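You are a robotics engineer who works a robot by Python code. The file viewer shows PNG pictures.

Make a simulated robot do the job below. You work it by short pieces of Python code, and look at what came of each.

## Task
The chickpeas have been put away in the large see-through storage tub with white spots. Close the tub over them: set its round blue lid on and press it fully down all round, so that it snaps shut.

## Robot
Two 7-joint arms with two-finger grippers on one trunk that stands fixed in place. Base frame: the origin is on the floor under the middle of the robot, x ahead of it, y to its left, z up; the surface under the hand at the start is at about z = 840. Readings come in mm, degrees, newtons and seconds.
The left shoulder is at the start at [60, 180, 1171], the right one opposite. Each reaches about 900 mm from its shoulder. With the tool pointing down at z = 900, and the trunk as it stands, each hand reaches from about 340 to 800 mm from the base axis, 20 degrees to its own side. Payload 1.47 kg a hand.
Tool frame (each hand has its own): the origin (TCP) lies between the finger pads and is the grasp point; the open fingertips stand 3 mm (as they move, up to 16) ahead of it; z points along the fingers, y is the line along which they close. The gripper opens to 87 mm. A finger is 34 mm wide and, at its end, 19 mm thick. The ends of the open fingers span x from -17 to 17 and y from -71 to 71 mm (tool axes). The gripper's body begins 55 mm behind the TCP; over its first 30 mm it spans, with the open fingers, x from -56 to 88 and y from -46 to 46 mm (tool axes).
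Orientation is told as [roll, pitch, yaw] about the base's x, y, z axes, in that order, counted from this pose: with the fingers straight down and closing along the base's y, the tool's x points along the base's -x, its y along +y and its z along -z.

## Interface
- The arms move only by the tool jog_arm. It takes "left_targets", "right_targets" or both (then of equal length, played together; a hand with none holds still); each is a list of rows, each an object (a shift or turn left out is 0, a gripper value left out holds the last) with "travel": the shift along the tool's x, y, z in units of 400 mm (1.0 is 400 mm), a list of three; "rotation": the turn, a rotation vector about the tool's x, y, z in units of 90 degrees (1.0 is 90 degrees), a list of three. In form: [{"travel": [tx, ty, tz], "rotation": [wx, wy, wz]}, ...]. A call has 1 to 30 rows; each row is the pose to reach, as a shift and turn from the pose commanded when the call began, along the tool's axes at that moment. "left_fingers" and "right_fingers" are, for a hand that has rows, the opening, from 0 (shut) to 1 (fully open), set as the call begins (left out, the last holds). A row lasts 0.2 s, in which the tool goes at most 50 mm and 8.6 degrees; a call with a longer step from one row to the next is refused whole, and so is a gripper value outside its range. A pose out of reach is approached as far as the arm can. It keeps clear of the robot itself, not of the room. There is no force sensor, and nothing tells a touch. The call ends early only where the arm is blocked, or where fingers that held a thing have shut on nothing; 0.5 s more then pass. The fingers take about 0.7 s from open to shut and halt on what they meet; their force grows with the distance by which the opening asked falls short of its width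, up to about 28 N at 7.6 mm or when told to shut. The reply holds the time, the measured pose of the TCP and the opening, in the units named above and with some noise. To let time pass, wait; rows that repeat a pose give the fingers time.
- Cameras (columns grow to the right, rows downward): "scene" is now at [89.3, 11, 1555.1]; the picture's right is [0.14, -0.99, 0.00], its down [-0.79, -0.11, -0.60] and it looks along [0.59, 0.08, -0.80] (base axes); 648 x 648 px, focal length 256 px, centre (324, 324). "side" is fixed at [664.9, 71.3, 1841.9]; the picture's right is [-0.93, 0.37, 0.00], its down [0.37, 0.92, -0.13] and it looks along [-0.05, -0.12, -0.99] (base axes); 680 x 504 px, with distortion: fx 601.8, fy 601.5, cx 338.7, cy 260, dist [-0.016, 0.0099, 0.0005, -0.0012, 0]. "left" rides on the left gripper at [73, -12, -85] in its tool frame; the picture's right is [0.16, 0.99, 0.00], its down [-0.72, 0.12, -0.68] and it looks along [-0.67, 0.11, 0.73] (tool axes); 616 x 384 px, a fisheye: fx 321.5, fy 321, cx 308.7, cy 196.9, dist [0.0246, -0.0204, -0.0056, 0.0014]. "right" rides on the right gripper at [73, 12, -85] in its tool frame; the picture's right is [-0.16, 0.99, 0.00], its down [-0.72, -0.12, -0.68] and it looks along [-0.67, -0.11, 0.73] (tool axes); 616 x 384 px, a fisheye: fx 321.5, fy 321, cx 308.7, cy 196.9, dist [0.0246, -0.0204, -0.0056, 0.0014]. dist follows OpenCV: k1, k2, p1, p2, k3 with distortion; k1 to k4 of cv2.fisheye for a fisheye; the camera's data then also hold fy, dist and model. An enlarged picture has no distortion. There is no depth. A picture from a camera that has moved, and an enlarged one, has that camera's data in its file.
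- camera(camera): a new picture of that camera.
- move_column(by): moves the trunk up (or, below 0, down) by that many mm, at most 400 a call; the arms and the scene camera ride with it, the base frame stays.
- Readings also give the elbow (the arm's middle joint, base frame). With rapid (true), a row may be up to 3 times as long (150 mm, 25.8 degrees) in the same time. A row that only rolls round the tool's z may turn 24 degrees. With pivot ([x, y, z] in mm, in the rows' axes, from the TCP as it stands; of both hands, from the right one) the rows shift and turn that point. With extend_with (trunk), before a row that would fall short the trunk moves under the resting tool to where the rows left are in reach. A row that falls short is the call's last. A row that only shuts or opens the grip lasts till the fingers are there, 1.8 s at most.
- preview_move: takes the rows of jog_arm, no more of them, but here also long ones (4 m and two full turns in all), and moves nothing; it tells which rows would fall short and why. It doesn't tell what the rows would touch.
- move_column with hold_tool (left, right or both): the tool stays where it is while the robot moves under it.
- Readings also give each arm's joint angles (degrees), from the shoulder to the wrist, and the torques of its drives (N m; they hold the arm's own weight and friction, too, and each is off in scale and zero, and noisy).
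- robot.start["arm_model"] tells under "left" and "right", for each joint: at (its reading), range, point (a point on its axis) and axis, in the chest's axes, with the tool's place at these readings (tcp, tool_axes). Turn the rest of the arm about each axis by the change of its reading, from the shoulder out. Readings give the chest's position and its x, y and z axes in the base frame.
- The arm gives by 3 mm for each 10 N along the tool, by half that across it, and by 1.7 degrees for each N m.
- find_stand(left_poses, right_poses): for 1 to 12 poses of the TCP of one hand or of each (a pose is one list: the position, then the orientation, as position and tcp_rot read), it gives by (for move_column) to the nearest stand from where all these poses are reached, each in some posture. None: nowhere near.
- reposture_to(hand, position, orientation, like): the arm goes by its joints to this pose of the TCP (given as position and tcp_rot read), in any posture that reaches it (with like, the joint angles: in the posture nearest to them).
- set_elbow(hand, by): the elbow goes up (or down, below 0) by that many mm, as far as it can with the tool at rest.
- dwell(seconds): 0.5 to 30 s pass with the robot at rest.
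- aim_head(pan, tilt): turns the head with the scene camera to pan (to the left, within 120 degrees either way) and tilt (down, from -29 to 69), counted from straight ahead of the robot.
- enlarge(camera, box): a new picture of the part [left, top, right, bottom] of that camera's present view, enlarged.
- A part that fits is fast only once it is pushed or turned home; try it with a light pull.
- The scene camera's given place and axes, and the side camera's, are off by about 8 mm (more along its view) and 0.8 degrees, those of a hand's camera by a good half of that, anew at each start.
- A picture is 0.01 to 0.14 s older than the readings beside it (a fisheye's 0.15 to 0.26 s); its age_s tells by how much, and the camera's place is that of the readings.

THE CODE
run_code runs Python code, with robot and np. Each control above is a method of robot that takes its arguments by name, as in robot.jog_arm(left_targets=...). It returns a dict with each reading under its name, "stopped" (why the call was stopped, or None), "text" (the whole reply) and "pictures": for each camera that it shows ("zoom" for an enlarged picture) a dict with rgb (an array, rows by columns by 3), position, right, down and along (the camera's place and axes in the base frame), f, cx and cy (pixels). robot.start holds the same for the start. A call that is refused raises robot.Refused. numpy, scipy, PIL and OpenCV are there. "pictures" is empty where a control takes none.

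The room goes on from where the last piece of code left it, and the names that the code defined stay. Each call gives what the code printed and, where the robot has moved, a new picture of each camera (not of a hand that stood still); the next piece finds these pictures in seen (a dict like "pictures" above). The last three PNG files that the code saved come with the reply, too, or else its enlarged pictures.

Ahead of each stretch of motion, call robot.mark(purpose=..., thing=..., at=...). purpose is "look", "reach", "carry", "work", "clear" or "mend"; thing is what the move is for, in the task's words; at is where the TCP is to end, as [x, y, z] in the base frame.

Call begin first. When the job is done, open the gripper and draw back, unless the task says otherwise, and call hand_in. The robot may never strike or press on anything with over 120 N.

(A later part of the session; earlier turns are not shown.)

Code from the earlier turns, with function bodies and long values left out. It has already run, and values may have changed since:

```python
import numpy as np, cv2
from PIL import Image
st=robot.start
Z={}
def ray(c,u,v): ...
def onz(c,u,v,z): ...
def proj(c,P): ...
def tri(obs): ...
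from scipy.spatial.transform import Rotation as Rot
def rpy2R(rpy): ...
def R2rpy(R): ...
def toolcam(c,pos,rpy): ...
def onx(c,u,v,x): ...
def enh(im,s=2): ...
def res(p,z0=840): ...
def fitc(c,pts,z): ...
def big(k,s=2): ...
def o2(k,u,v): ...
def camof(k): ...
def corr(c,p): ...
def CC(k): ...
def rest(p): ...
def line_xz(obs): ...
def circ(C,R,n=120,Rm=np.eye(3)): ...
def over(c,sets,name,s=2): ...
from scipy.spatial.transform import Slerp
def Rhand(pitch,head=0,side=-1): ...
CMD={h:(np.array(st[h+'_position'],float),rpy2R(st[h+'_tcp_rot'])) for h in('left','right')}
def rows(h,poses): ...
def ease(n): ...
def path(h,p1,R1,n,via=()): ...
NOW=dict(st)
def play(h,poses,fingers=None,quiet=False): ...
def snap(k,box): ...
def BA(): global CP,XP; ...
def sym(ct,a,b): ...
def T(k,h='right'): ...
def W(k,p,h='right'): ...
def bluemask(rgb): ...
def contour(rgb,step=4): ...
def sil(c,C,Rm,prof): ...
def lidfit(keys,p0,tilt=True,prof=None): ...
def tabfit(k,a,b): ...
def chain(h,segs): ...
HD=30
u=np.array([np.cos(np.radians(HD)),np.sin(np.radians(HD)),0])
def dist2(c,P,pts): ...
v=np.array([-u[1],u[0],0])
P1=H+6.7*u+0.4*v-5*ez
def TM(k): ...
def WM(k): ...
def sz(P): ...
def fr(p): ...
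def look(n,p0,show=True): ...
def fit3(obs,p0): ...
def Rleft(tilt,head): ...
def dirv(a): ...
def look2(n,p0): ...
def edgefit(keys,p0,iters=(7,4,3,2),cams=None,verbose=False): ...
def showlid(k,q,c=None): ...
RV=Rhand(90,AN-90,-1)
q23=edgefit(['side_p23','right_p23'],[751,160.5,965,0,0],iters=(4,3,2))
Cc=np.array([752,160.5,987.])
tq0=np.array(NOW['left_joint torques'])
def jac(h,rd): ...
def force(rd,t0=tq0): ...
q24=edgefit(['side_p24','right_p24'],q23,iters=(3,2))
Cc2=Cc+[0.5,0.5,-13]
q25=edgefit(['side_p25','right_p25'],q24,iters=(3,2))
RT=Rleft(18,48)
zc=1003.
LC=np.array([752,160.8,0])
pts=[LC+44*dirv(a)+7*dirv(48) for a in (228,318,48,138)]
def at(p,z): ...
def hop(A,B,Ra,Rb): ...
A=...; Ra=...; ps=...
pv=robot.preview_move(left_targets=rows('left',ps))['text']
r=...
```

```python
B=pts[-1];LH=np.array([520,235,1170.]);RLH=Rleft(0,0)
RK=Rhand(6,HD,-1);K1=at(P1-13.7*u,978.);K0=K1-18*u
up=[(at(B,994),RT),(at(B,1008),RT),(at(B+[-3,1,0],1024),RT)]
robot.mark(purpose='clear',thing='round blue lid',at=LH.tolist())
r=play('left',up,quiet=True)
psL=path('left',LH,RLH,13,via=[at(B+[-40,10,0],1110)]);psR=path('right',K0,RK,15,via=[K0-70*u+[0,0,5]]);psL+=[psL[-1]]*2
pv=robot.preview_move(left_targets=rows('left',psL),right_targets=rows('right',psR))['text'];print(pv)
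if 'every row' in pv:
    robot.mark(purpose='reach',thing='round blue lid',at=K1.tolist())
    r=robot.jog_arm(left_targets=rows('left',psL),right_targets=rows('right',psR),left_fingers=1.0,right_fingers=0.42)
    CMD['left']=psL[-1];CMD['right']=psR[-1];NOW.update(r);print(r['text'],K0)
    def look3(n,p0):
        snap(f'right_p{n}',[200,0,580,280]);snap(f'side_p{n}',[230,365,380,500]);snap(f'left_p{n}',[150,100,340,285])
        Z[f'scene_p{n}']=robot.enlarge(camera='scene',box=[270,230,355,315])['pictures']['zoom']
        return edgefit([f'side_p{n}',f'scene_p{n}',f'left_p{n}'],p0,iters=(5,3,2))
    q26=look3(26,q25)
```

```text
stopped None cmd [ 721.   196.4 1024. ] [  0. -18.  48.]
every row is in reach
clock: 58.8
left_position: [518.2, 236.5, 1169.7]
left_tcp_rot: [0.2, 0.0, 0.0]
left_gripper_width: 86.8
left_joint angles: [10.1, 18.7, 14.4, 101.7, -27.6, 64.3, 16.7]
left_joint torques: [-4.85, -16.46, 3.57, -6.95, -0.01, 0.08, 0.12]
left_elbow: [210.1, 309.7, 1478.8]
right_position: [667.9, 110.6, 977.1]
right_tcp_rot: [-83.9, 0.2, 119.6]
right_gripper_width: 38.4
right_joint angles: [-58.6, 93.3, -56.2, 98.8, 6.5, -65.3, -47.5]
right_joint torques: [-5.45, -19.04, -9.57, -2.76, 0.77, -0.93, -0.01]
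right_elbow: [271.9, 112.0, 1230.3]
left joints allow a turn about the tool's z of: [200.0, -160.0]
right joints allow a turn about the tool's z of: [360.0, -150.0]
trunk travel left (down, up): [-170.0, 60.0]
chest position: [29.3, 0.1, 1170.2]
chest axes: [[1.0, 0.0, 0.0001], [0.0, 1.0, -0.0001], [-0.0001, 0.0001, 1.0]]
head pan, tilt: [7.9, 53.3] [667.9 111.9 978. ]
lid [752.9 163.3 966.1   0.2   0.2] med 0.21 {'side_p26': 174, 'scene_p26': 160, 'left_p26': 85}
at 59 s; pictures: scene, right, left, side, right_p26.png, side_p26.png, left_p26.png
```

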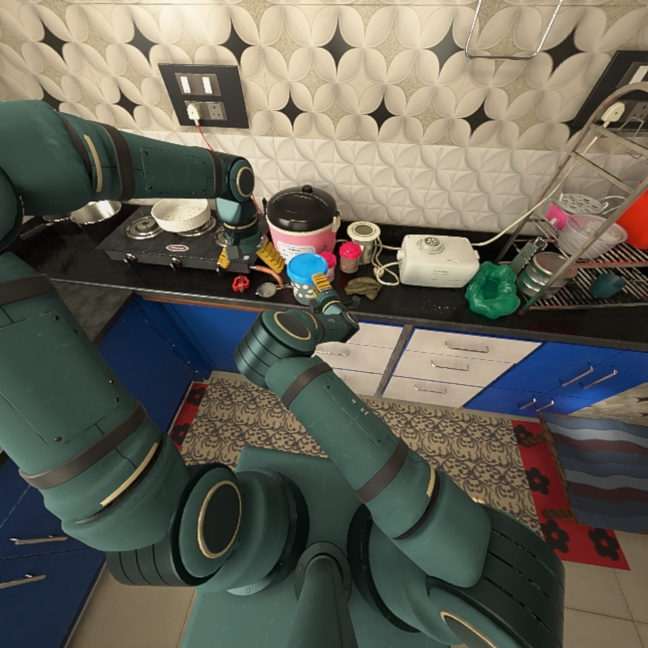

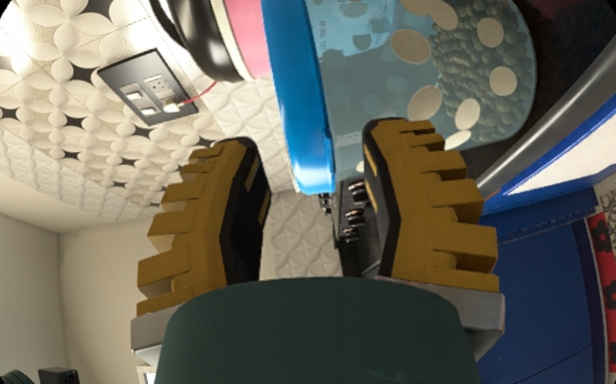

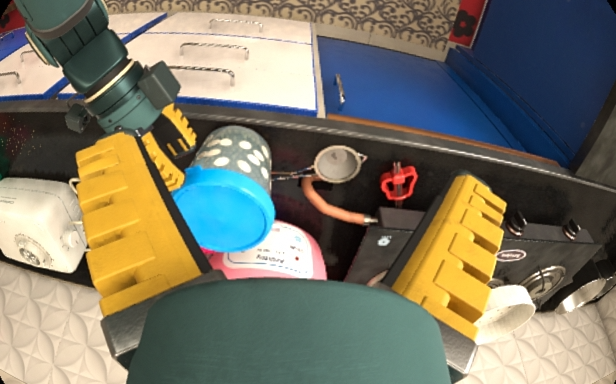

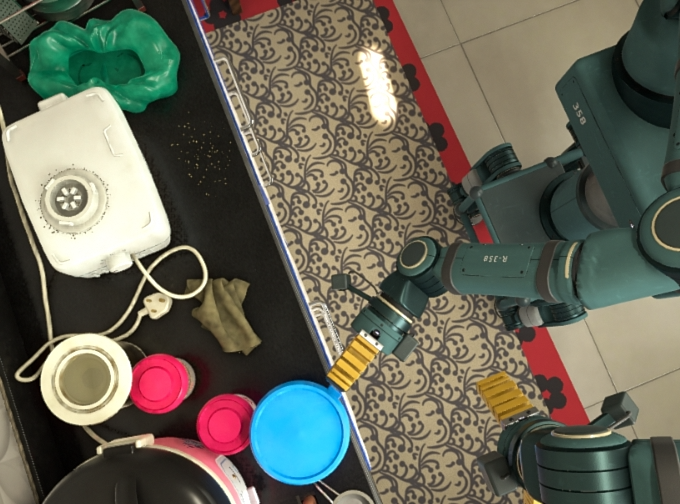

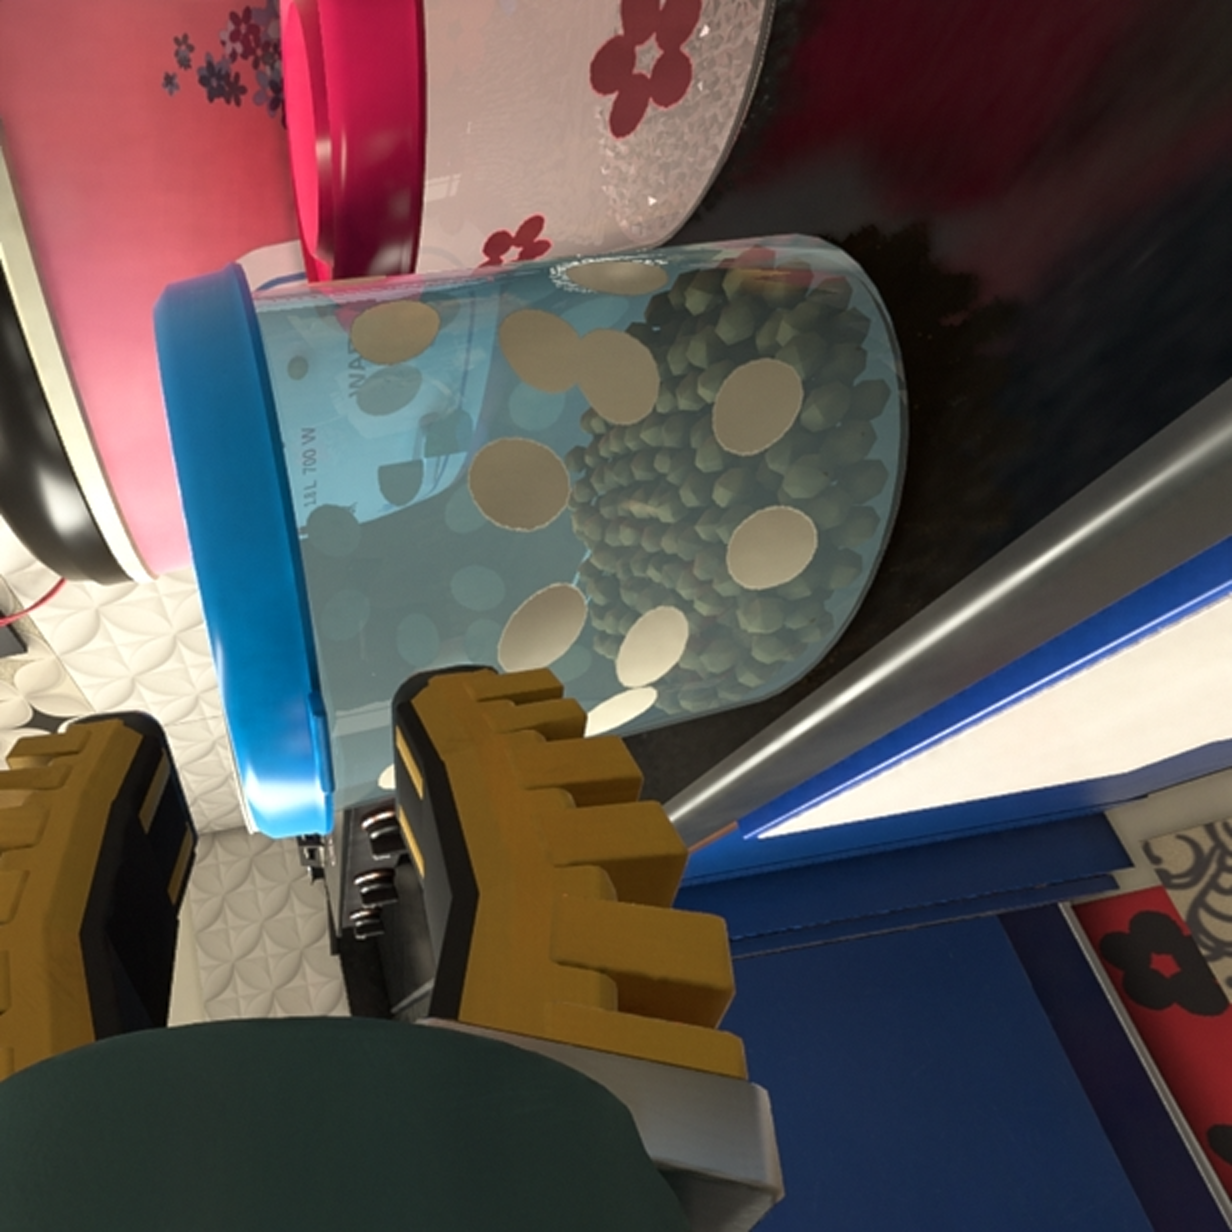

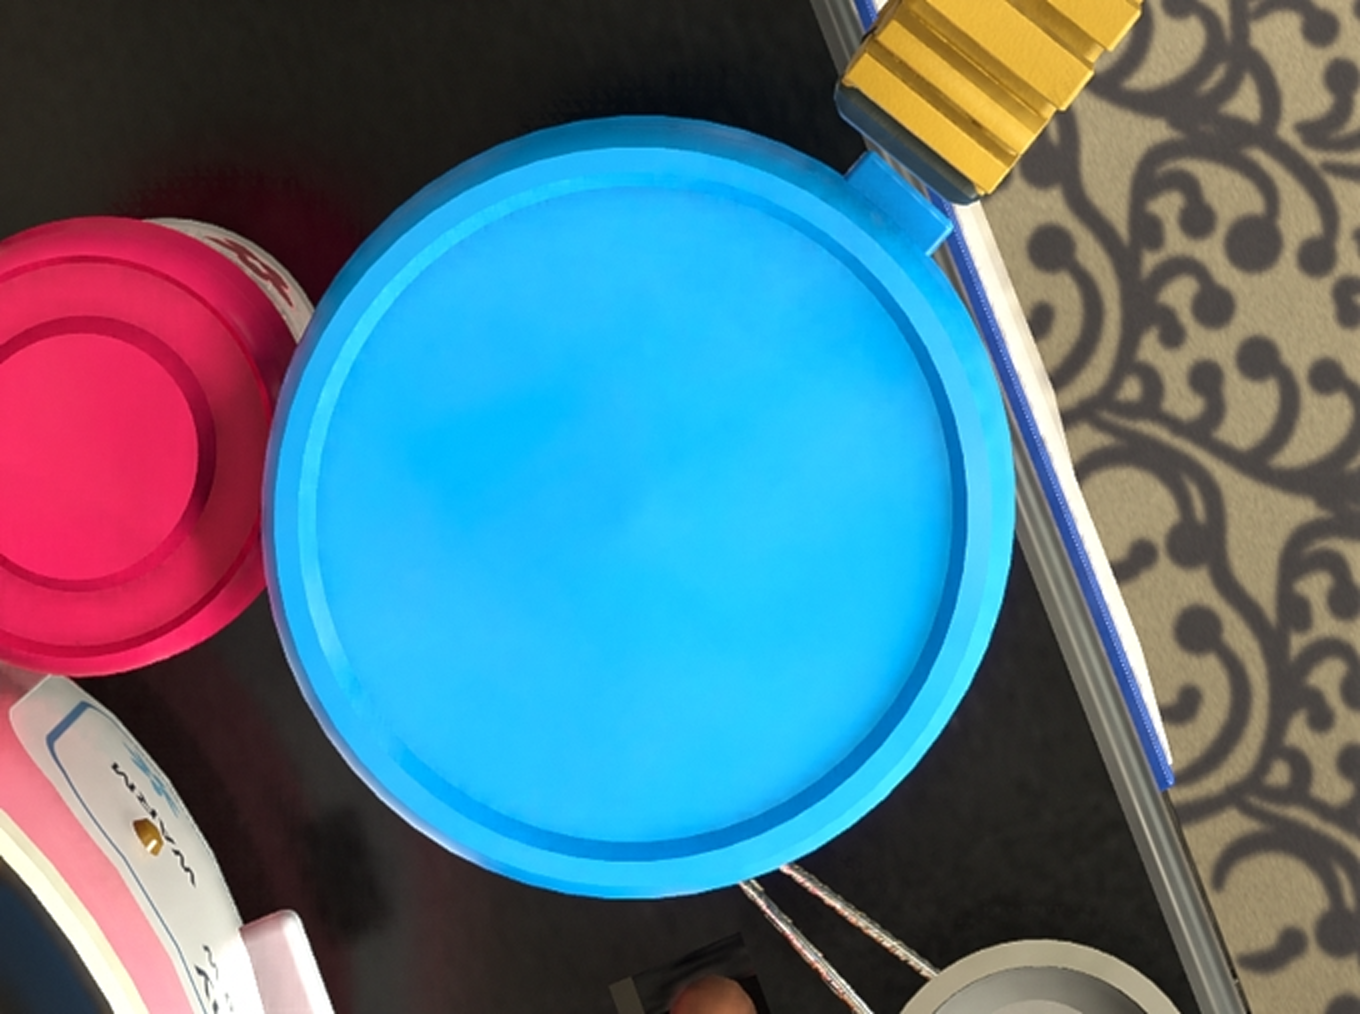

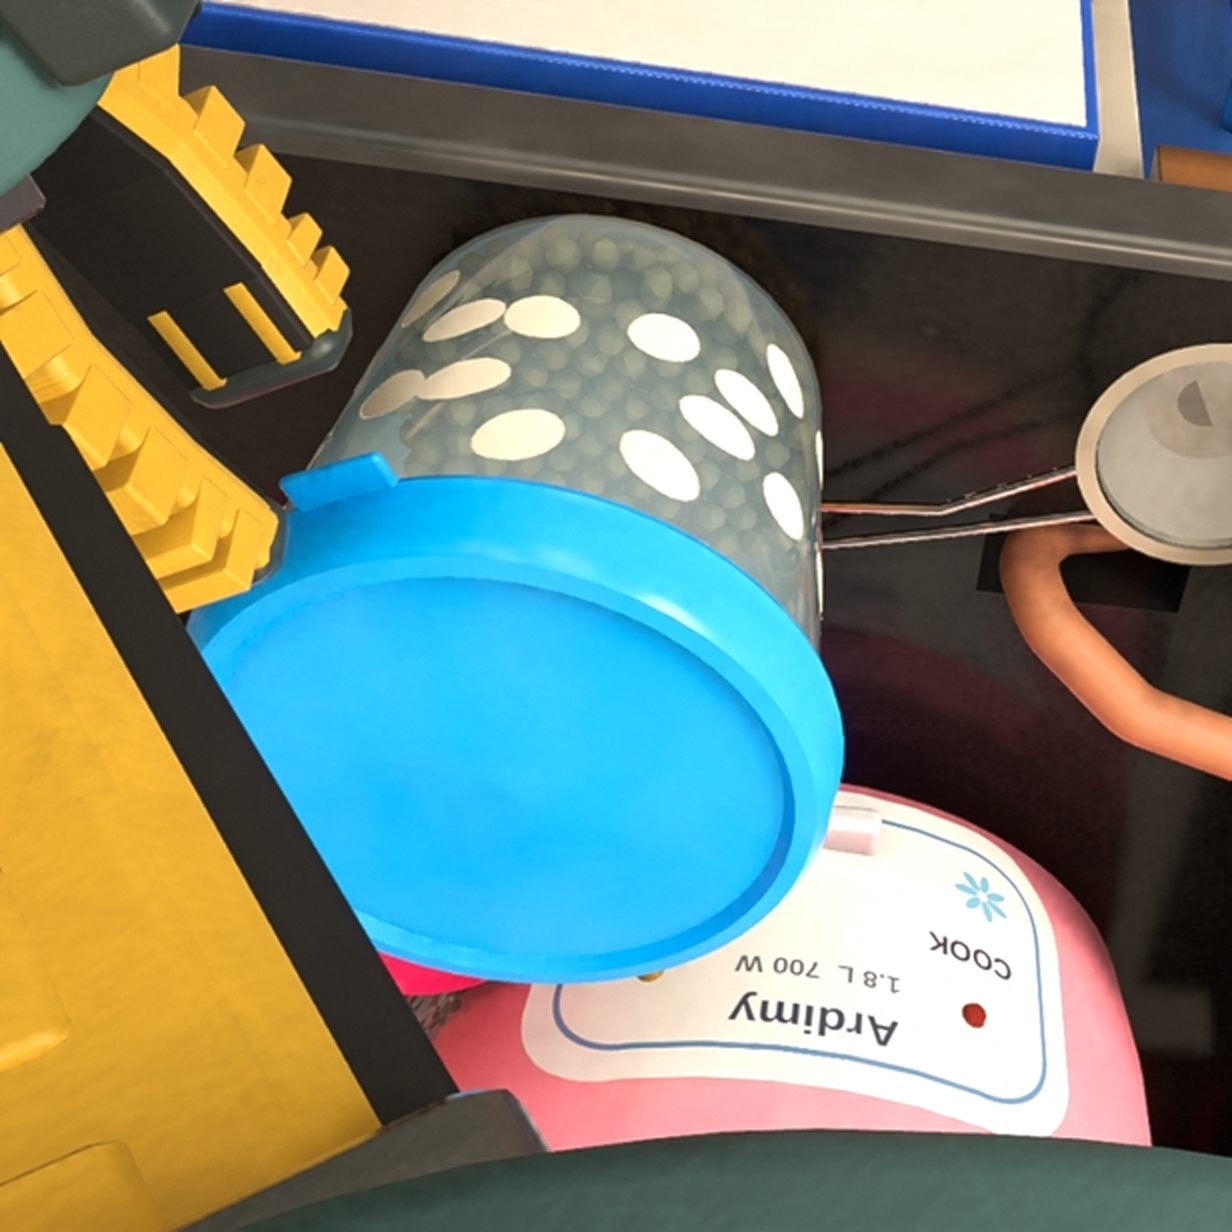

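```python
K1=K0+21*u+3*v+[0,0,2];K2=K1+[0,0,12.5]+1.5*u
robot.mark(purpose='work',thing='round blue lid',at=K2.tolist())
r=play('right',chain('right',[(K1,RK,4,[]),(K2,RK,4,[])]),quiet=True);print(r['right_position'],r['right_joint torques'])
q27=look3(27,q26)
```

```text
stopped None cmd [685.9 125.8 992.5] [-84.   0. 120.]
[686.0, 124.9, 991.2] [-6.73, -21.24, -9.56, -3.59, 0.96, -0.92, -0.02]
lid [754.9 164.1 967.5  -0.5   1.8] med 0.2 {'side_p27': 161, 'scene_p27': 159, 'left_p27': 92}
at 61 s; pictures: scene, right, side, right_p27.png, side_p27.png, left_p27.png
```

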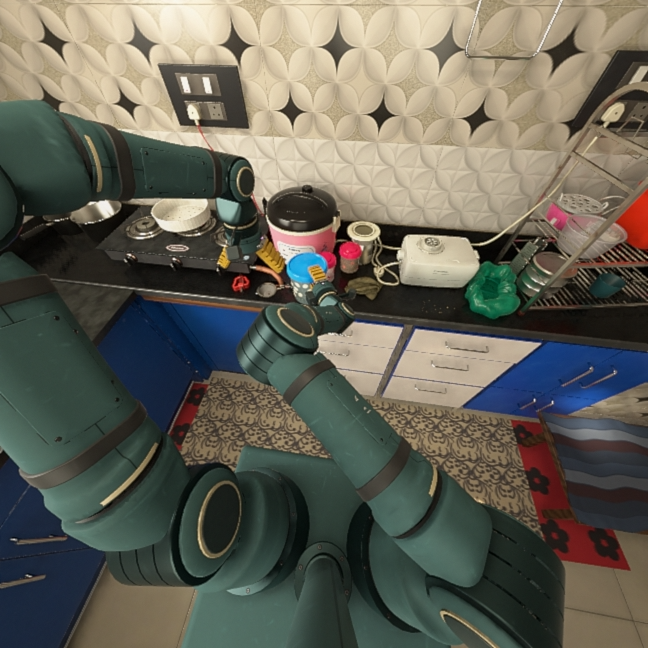

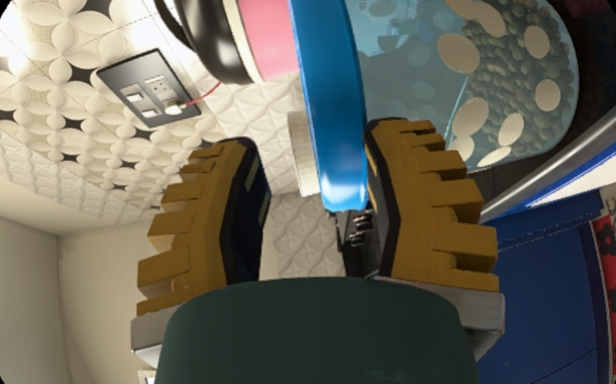

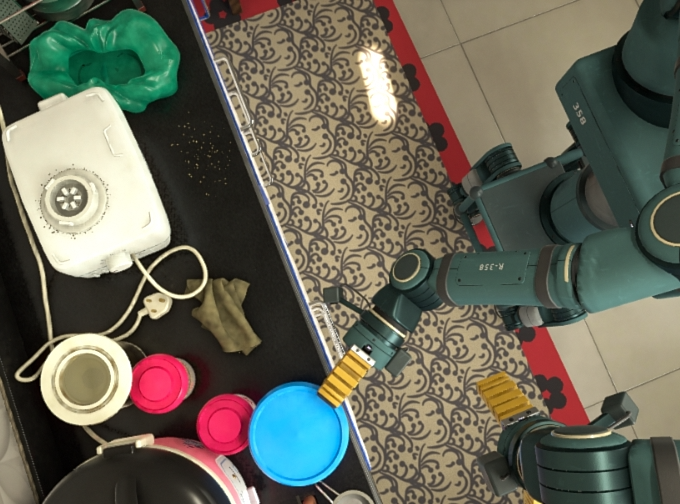

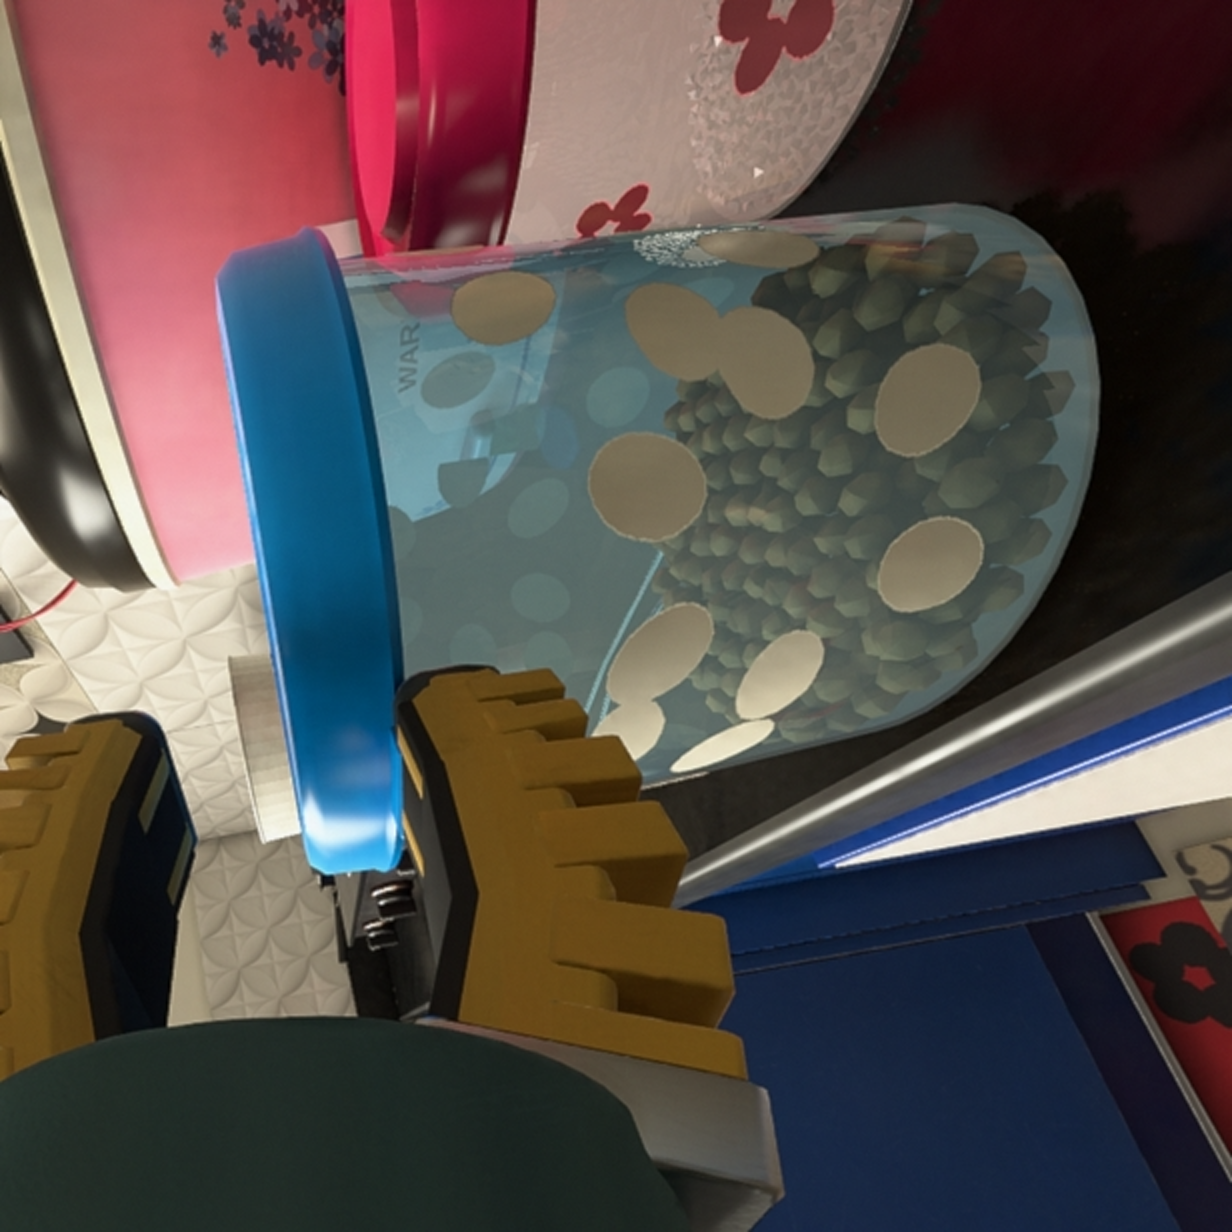

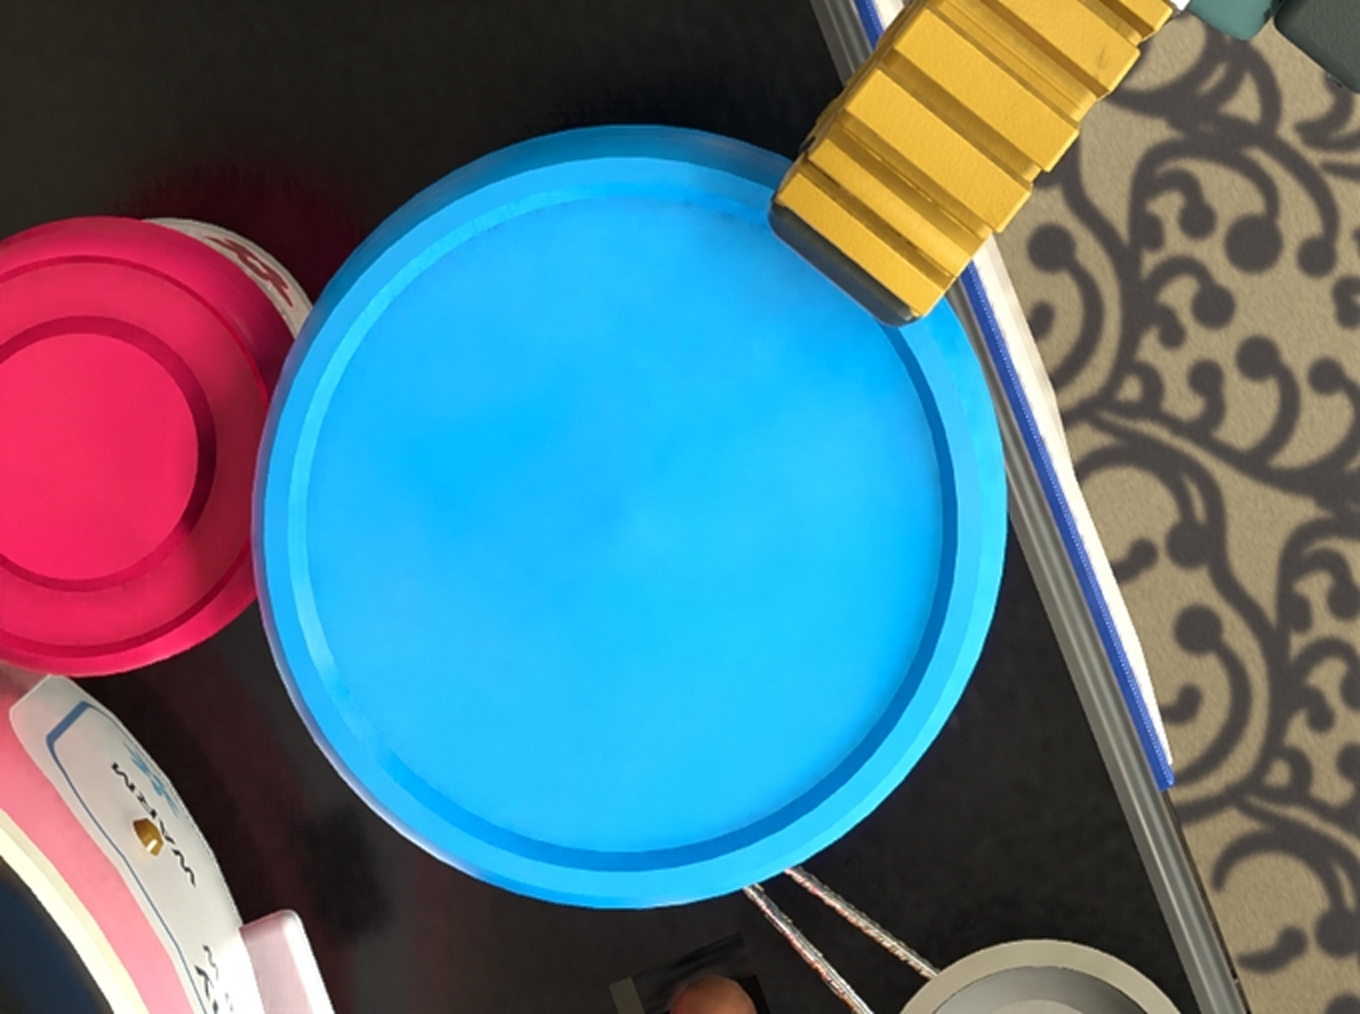

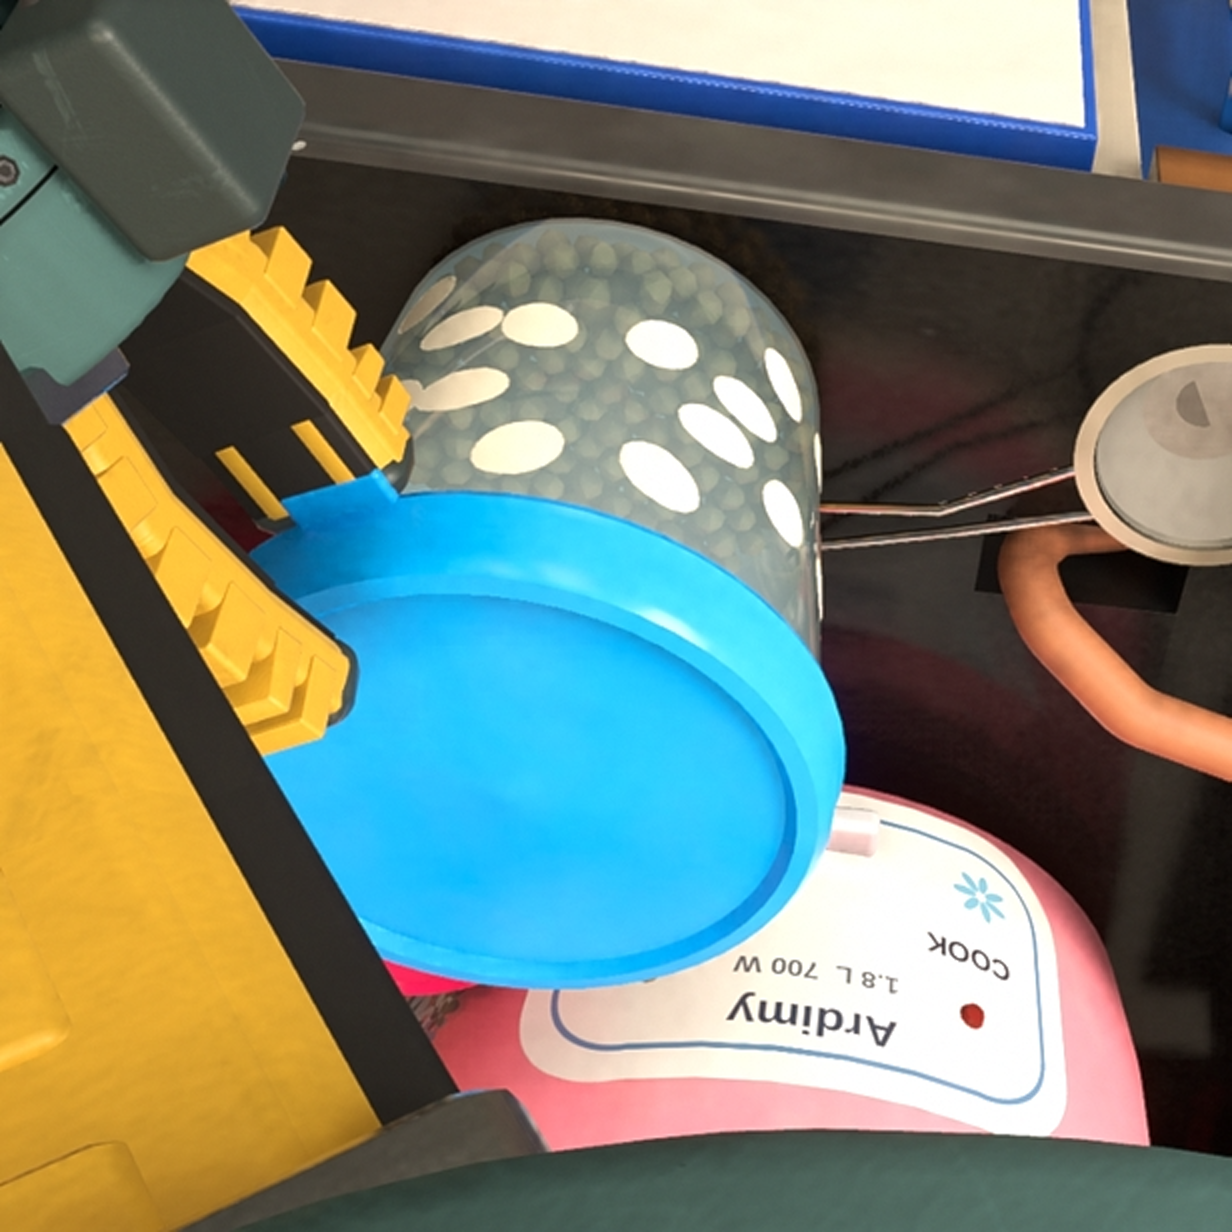

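```python
print(CMD['right'][0], K1, K0, u)
print(RK)
r=robot.camera(camera='scene')
from PIL import Image
Image.fromarray(r['pictures']['scene']['rgb']).save('/tmp/sc.png')
r=robot.camera(camera='side')
Image.fromarray(r['pictures']['side']['rgb']).save('/tmp/sd.png')
print(r['text'])
```

```text
[685.9 125.8 992.5] [684.6 125.  980. ] [667.9 111.9 978. ] [0.9 0.5 0. ]
[[ 0.5 -0.1  0.9]
 [-0.9 -0.1  0.5]
 [ 0.  -1.  -0.1]]
taken
at 61 s; pictures: sc.png, sd.png
```

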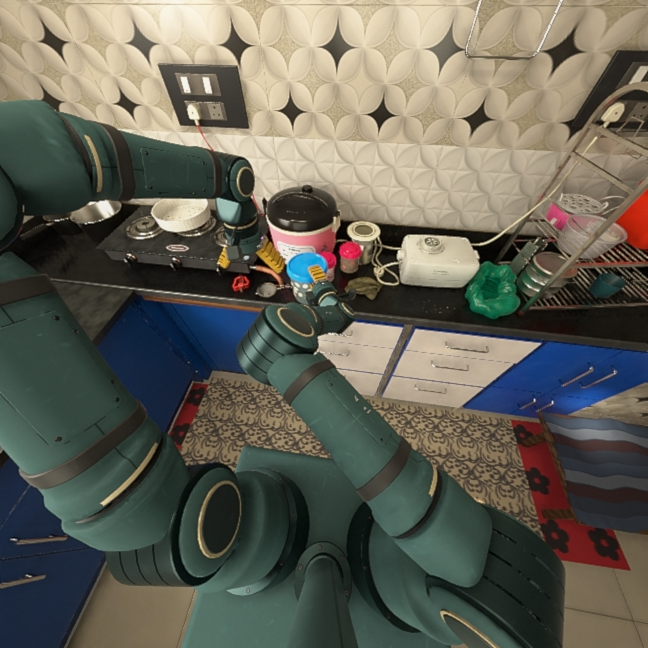

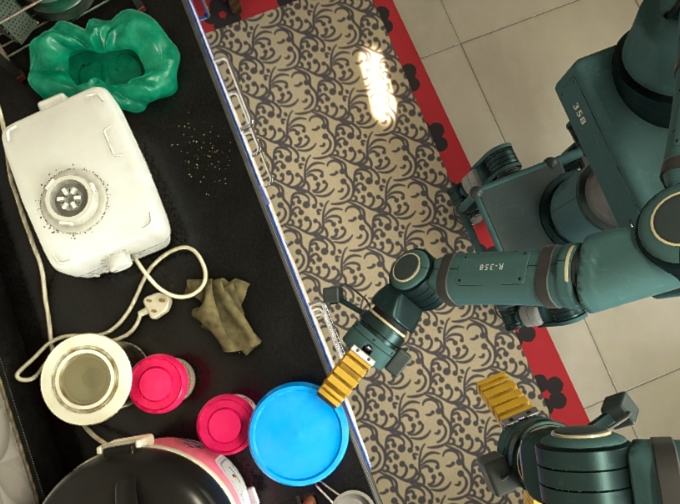

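```python
KE=np.array([580.,20.,1020.])
robot.mark(purpose='clear',thing='round blue lid',at=KE.tolist())
r=play('right', chain('right',[(K1-1.0*u,RK,3,[])]))
poses=chain('right',[(KE,RK,7,[K1-60*u])])
pv=robot.preview_move(right_targets=rows('right',poses))
print(pv['text'])
```

```text
clock: 61.8
left_position: [518.4, 236.5, 1169.5]
left_tcp_rot: [0.2, 0.0, 0.0]
left_gripper_width: 86.8
left_joint angles: [10.1, 18.7, 14.4, 101.7, -27.6, 64.3, 16.7]
left_joint torques: [-4.68, -16.83, 4.03, -6.42, 0.05, 0.02, 0.08]
left_elbow: [210.1, 309.7, 1478.8]
right_position: [684.6, 122.8, 979.8]
right_tcp_rot: [-83.9, 0.1, 119.7]
right_gripper_width: 38.4
right_joint angles: [-57.3, 93.4, -56.2, 94.4, 6.1, -61.9, -48.0]
right_joint torques: [-6.31, -20.34, -9.18, -3.35, 0.84, -0.96, -0.04]
right_elbow: [283.2, 103.3, 1227.9]
right joints allow a turn about the tool's z of: [360.0, -150.0]
trunk travel left (down, up): [-170.0, 60.0]
chest position: [29.5, -0.1, 1170.1]
chest axes: [[1.0, 0.0, -0.0001], [0.0, 1.0, 0.0001], [0.0001, -0.0001, 1.0]]
head pan, tilt: [7.9, 53.3]
stopped None cmd [683.7 124.5 980. ] [-84.   0. 120.]
every row is in reach
at 62 s; pictures: scene, right, side
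```

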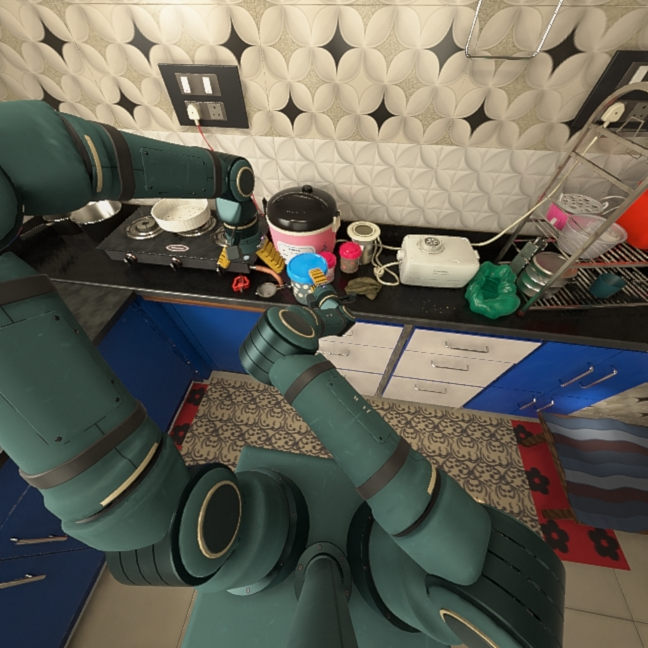

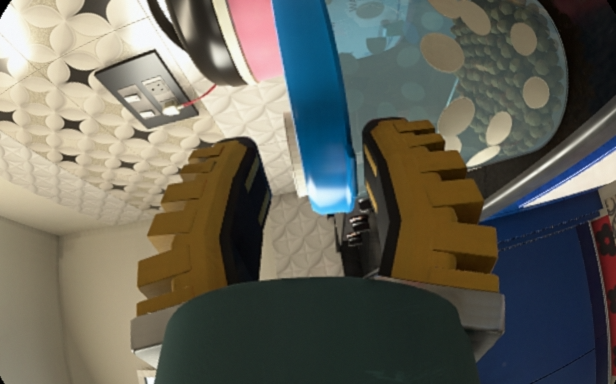

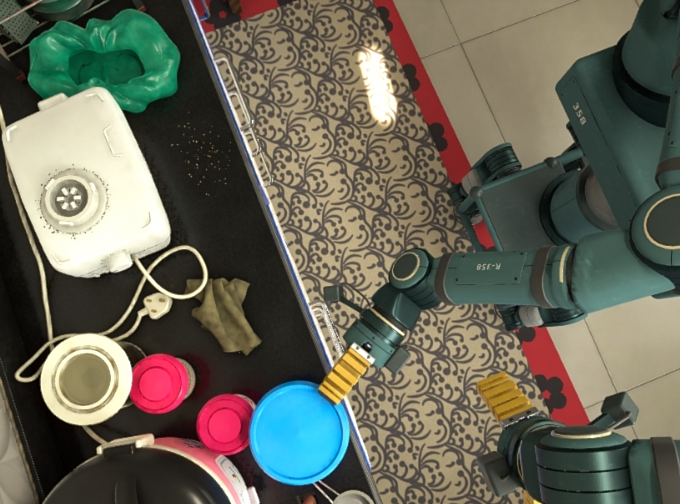

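```python
robot.mark(purpose='clear',thing='round blue lid',at=KE.tolist())
r=play('right', poses, fingers=1.0)
try:
    q28=look3(28,q26)
    print(q26,q28)
except Exception as e:
    print('look err',e)
```

```text
clock: 63.7
left_position: [518.3, 236.5, 1169.5]
left_tcp_rot: [0.2, 0.0, 0.0]
left_gripper_width: 86.8
left_joint angles: [10.1, 18.8, 14.4, 101.8, -27.7, 64.1, 16.8]
left_joint torques: [-4.54, -17.05, 3.84, -6.82, 0.05, -0.01, 0.0]
left_elbow: [207.8, 313.1, 1478.9]
right_position: [580.9, 18.9, 1019.8]
right_tcp_rot: [-83.8, 0.2, 120.1]
right_gripper_width: 87.0
right_joint angles: [-62.4, 87.2, -59.9, 124.9, 0.8, -84.9, -43.7]
right_joint torques: [-5.06, -16.24, -9.29, -0.95, 0.88, -0.94, 0.05]
right_elbow: [256.2, 111.7, 1274.3]
right joints allow a turn about the tool's z of: [360.0, -60.0]
trunk travel left (down, up): [-170.0, 60.0]
chest position: [29.8, -0.7, 1171.3]
chest axes: [[1.0, 0.0, 0.0], [0.0, 1.0, -0.0001], [0.0, 0.0001, 1.0]]
head pan, tilt: [7.9, 53.3]
stopped None cmd [ 580.   20. 1020.] [-84.   0. 120.]
lid [753.8 163.3 966.    0.5   0.1] med 0.24 {'side_p28': 174, 'scene_p28': 178, 'left_p28': 84}
[752.9 163.3 966.1   0.2   0.2] [753.8 163.3 966.    0.5   0.1]
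at 64 s; pictures: scene, right, side, right_p28.png, side_p28.png, left_p28.png
```

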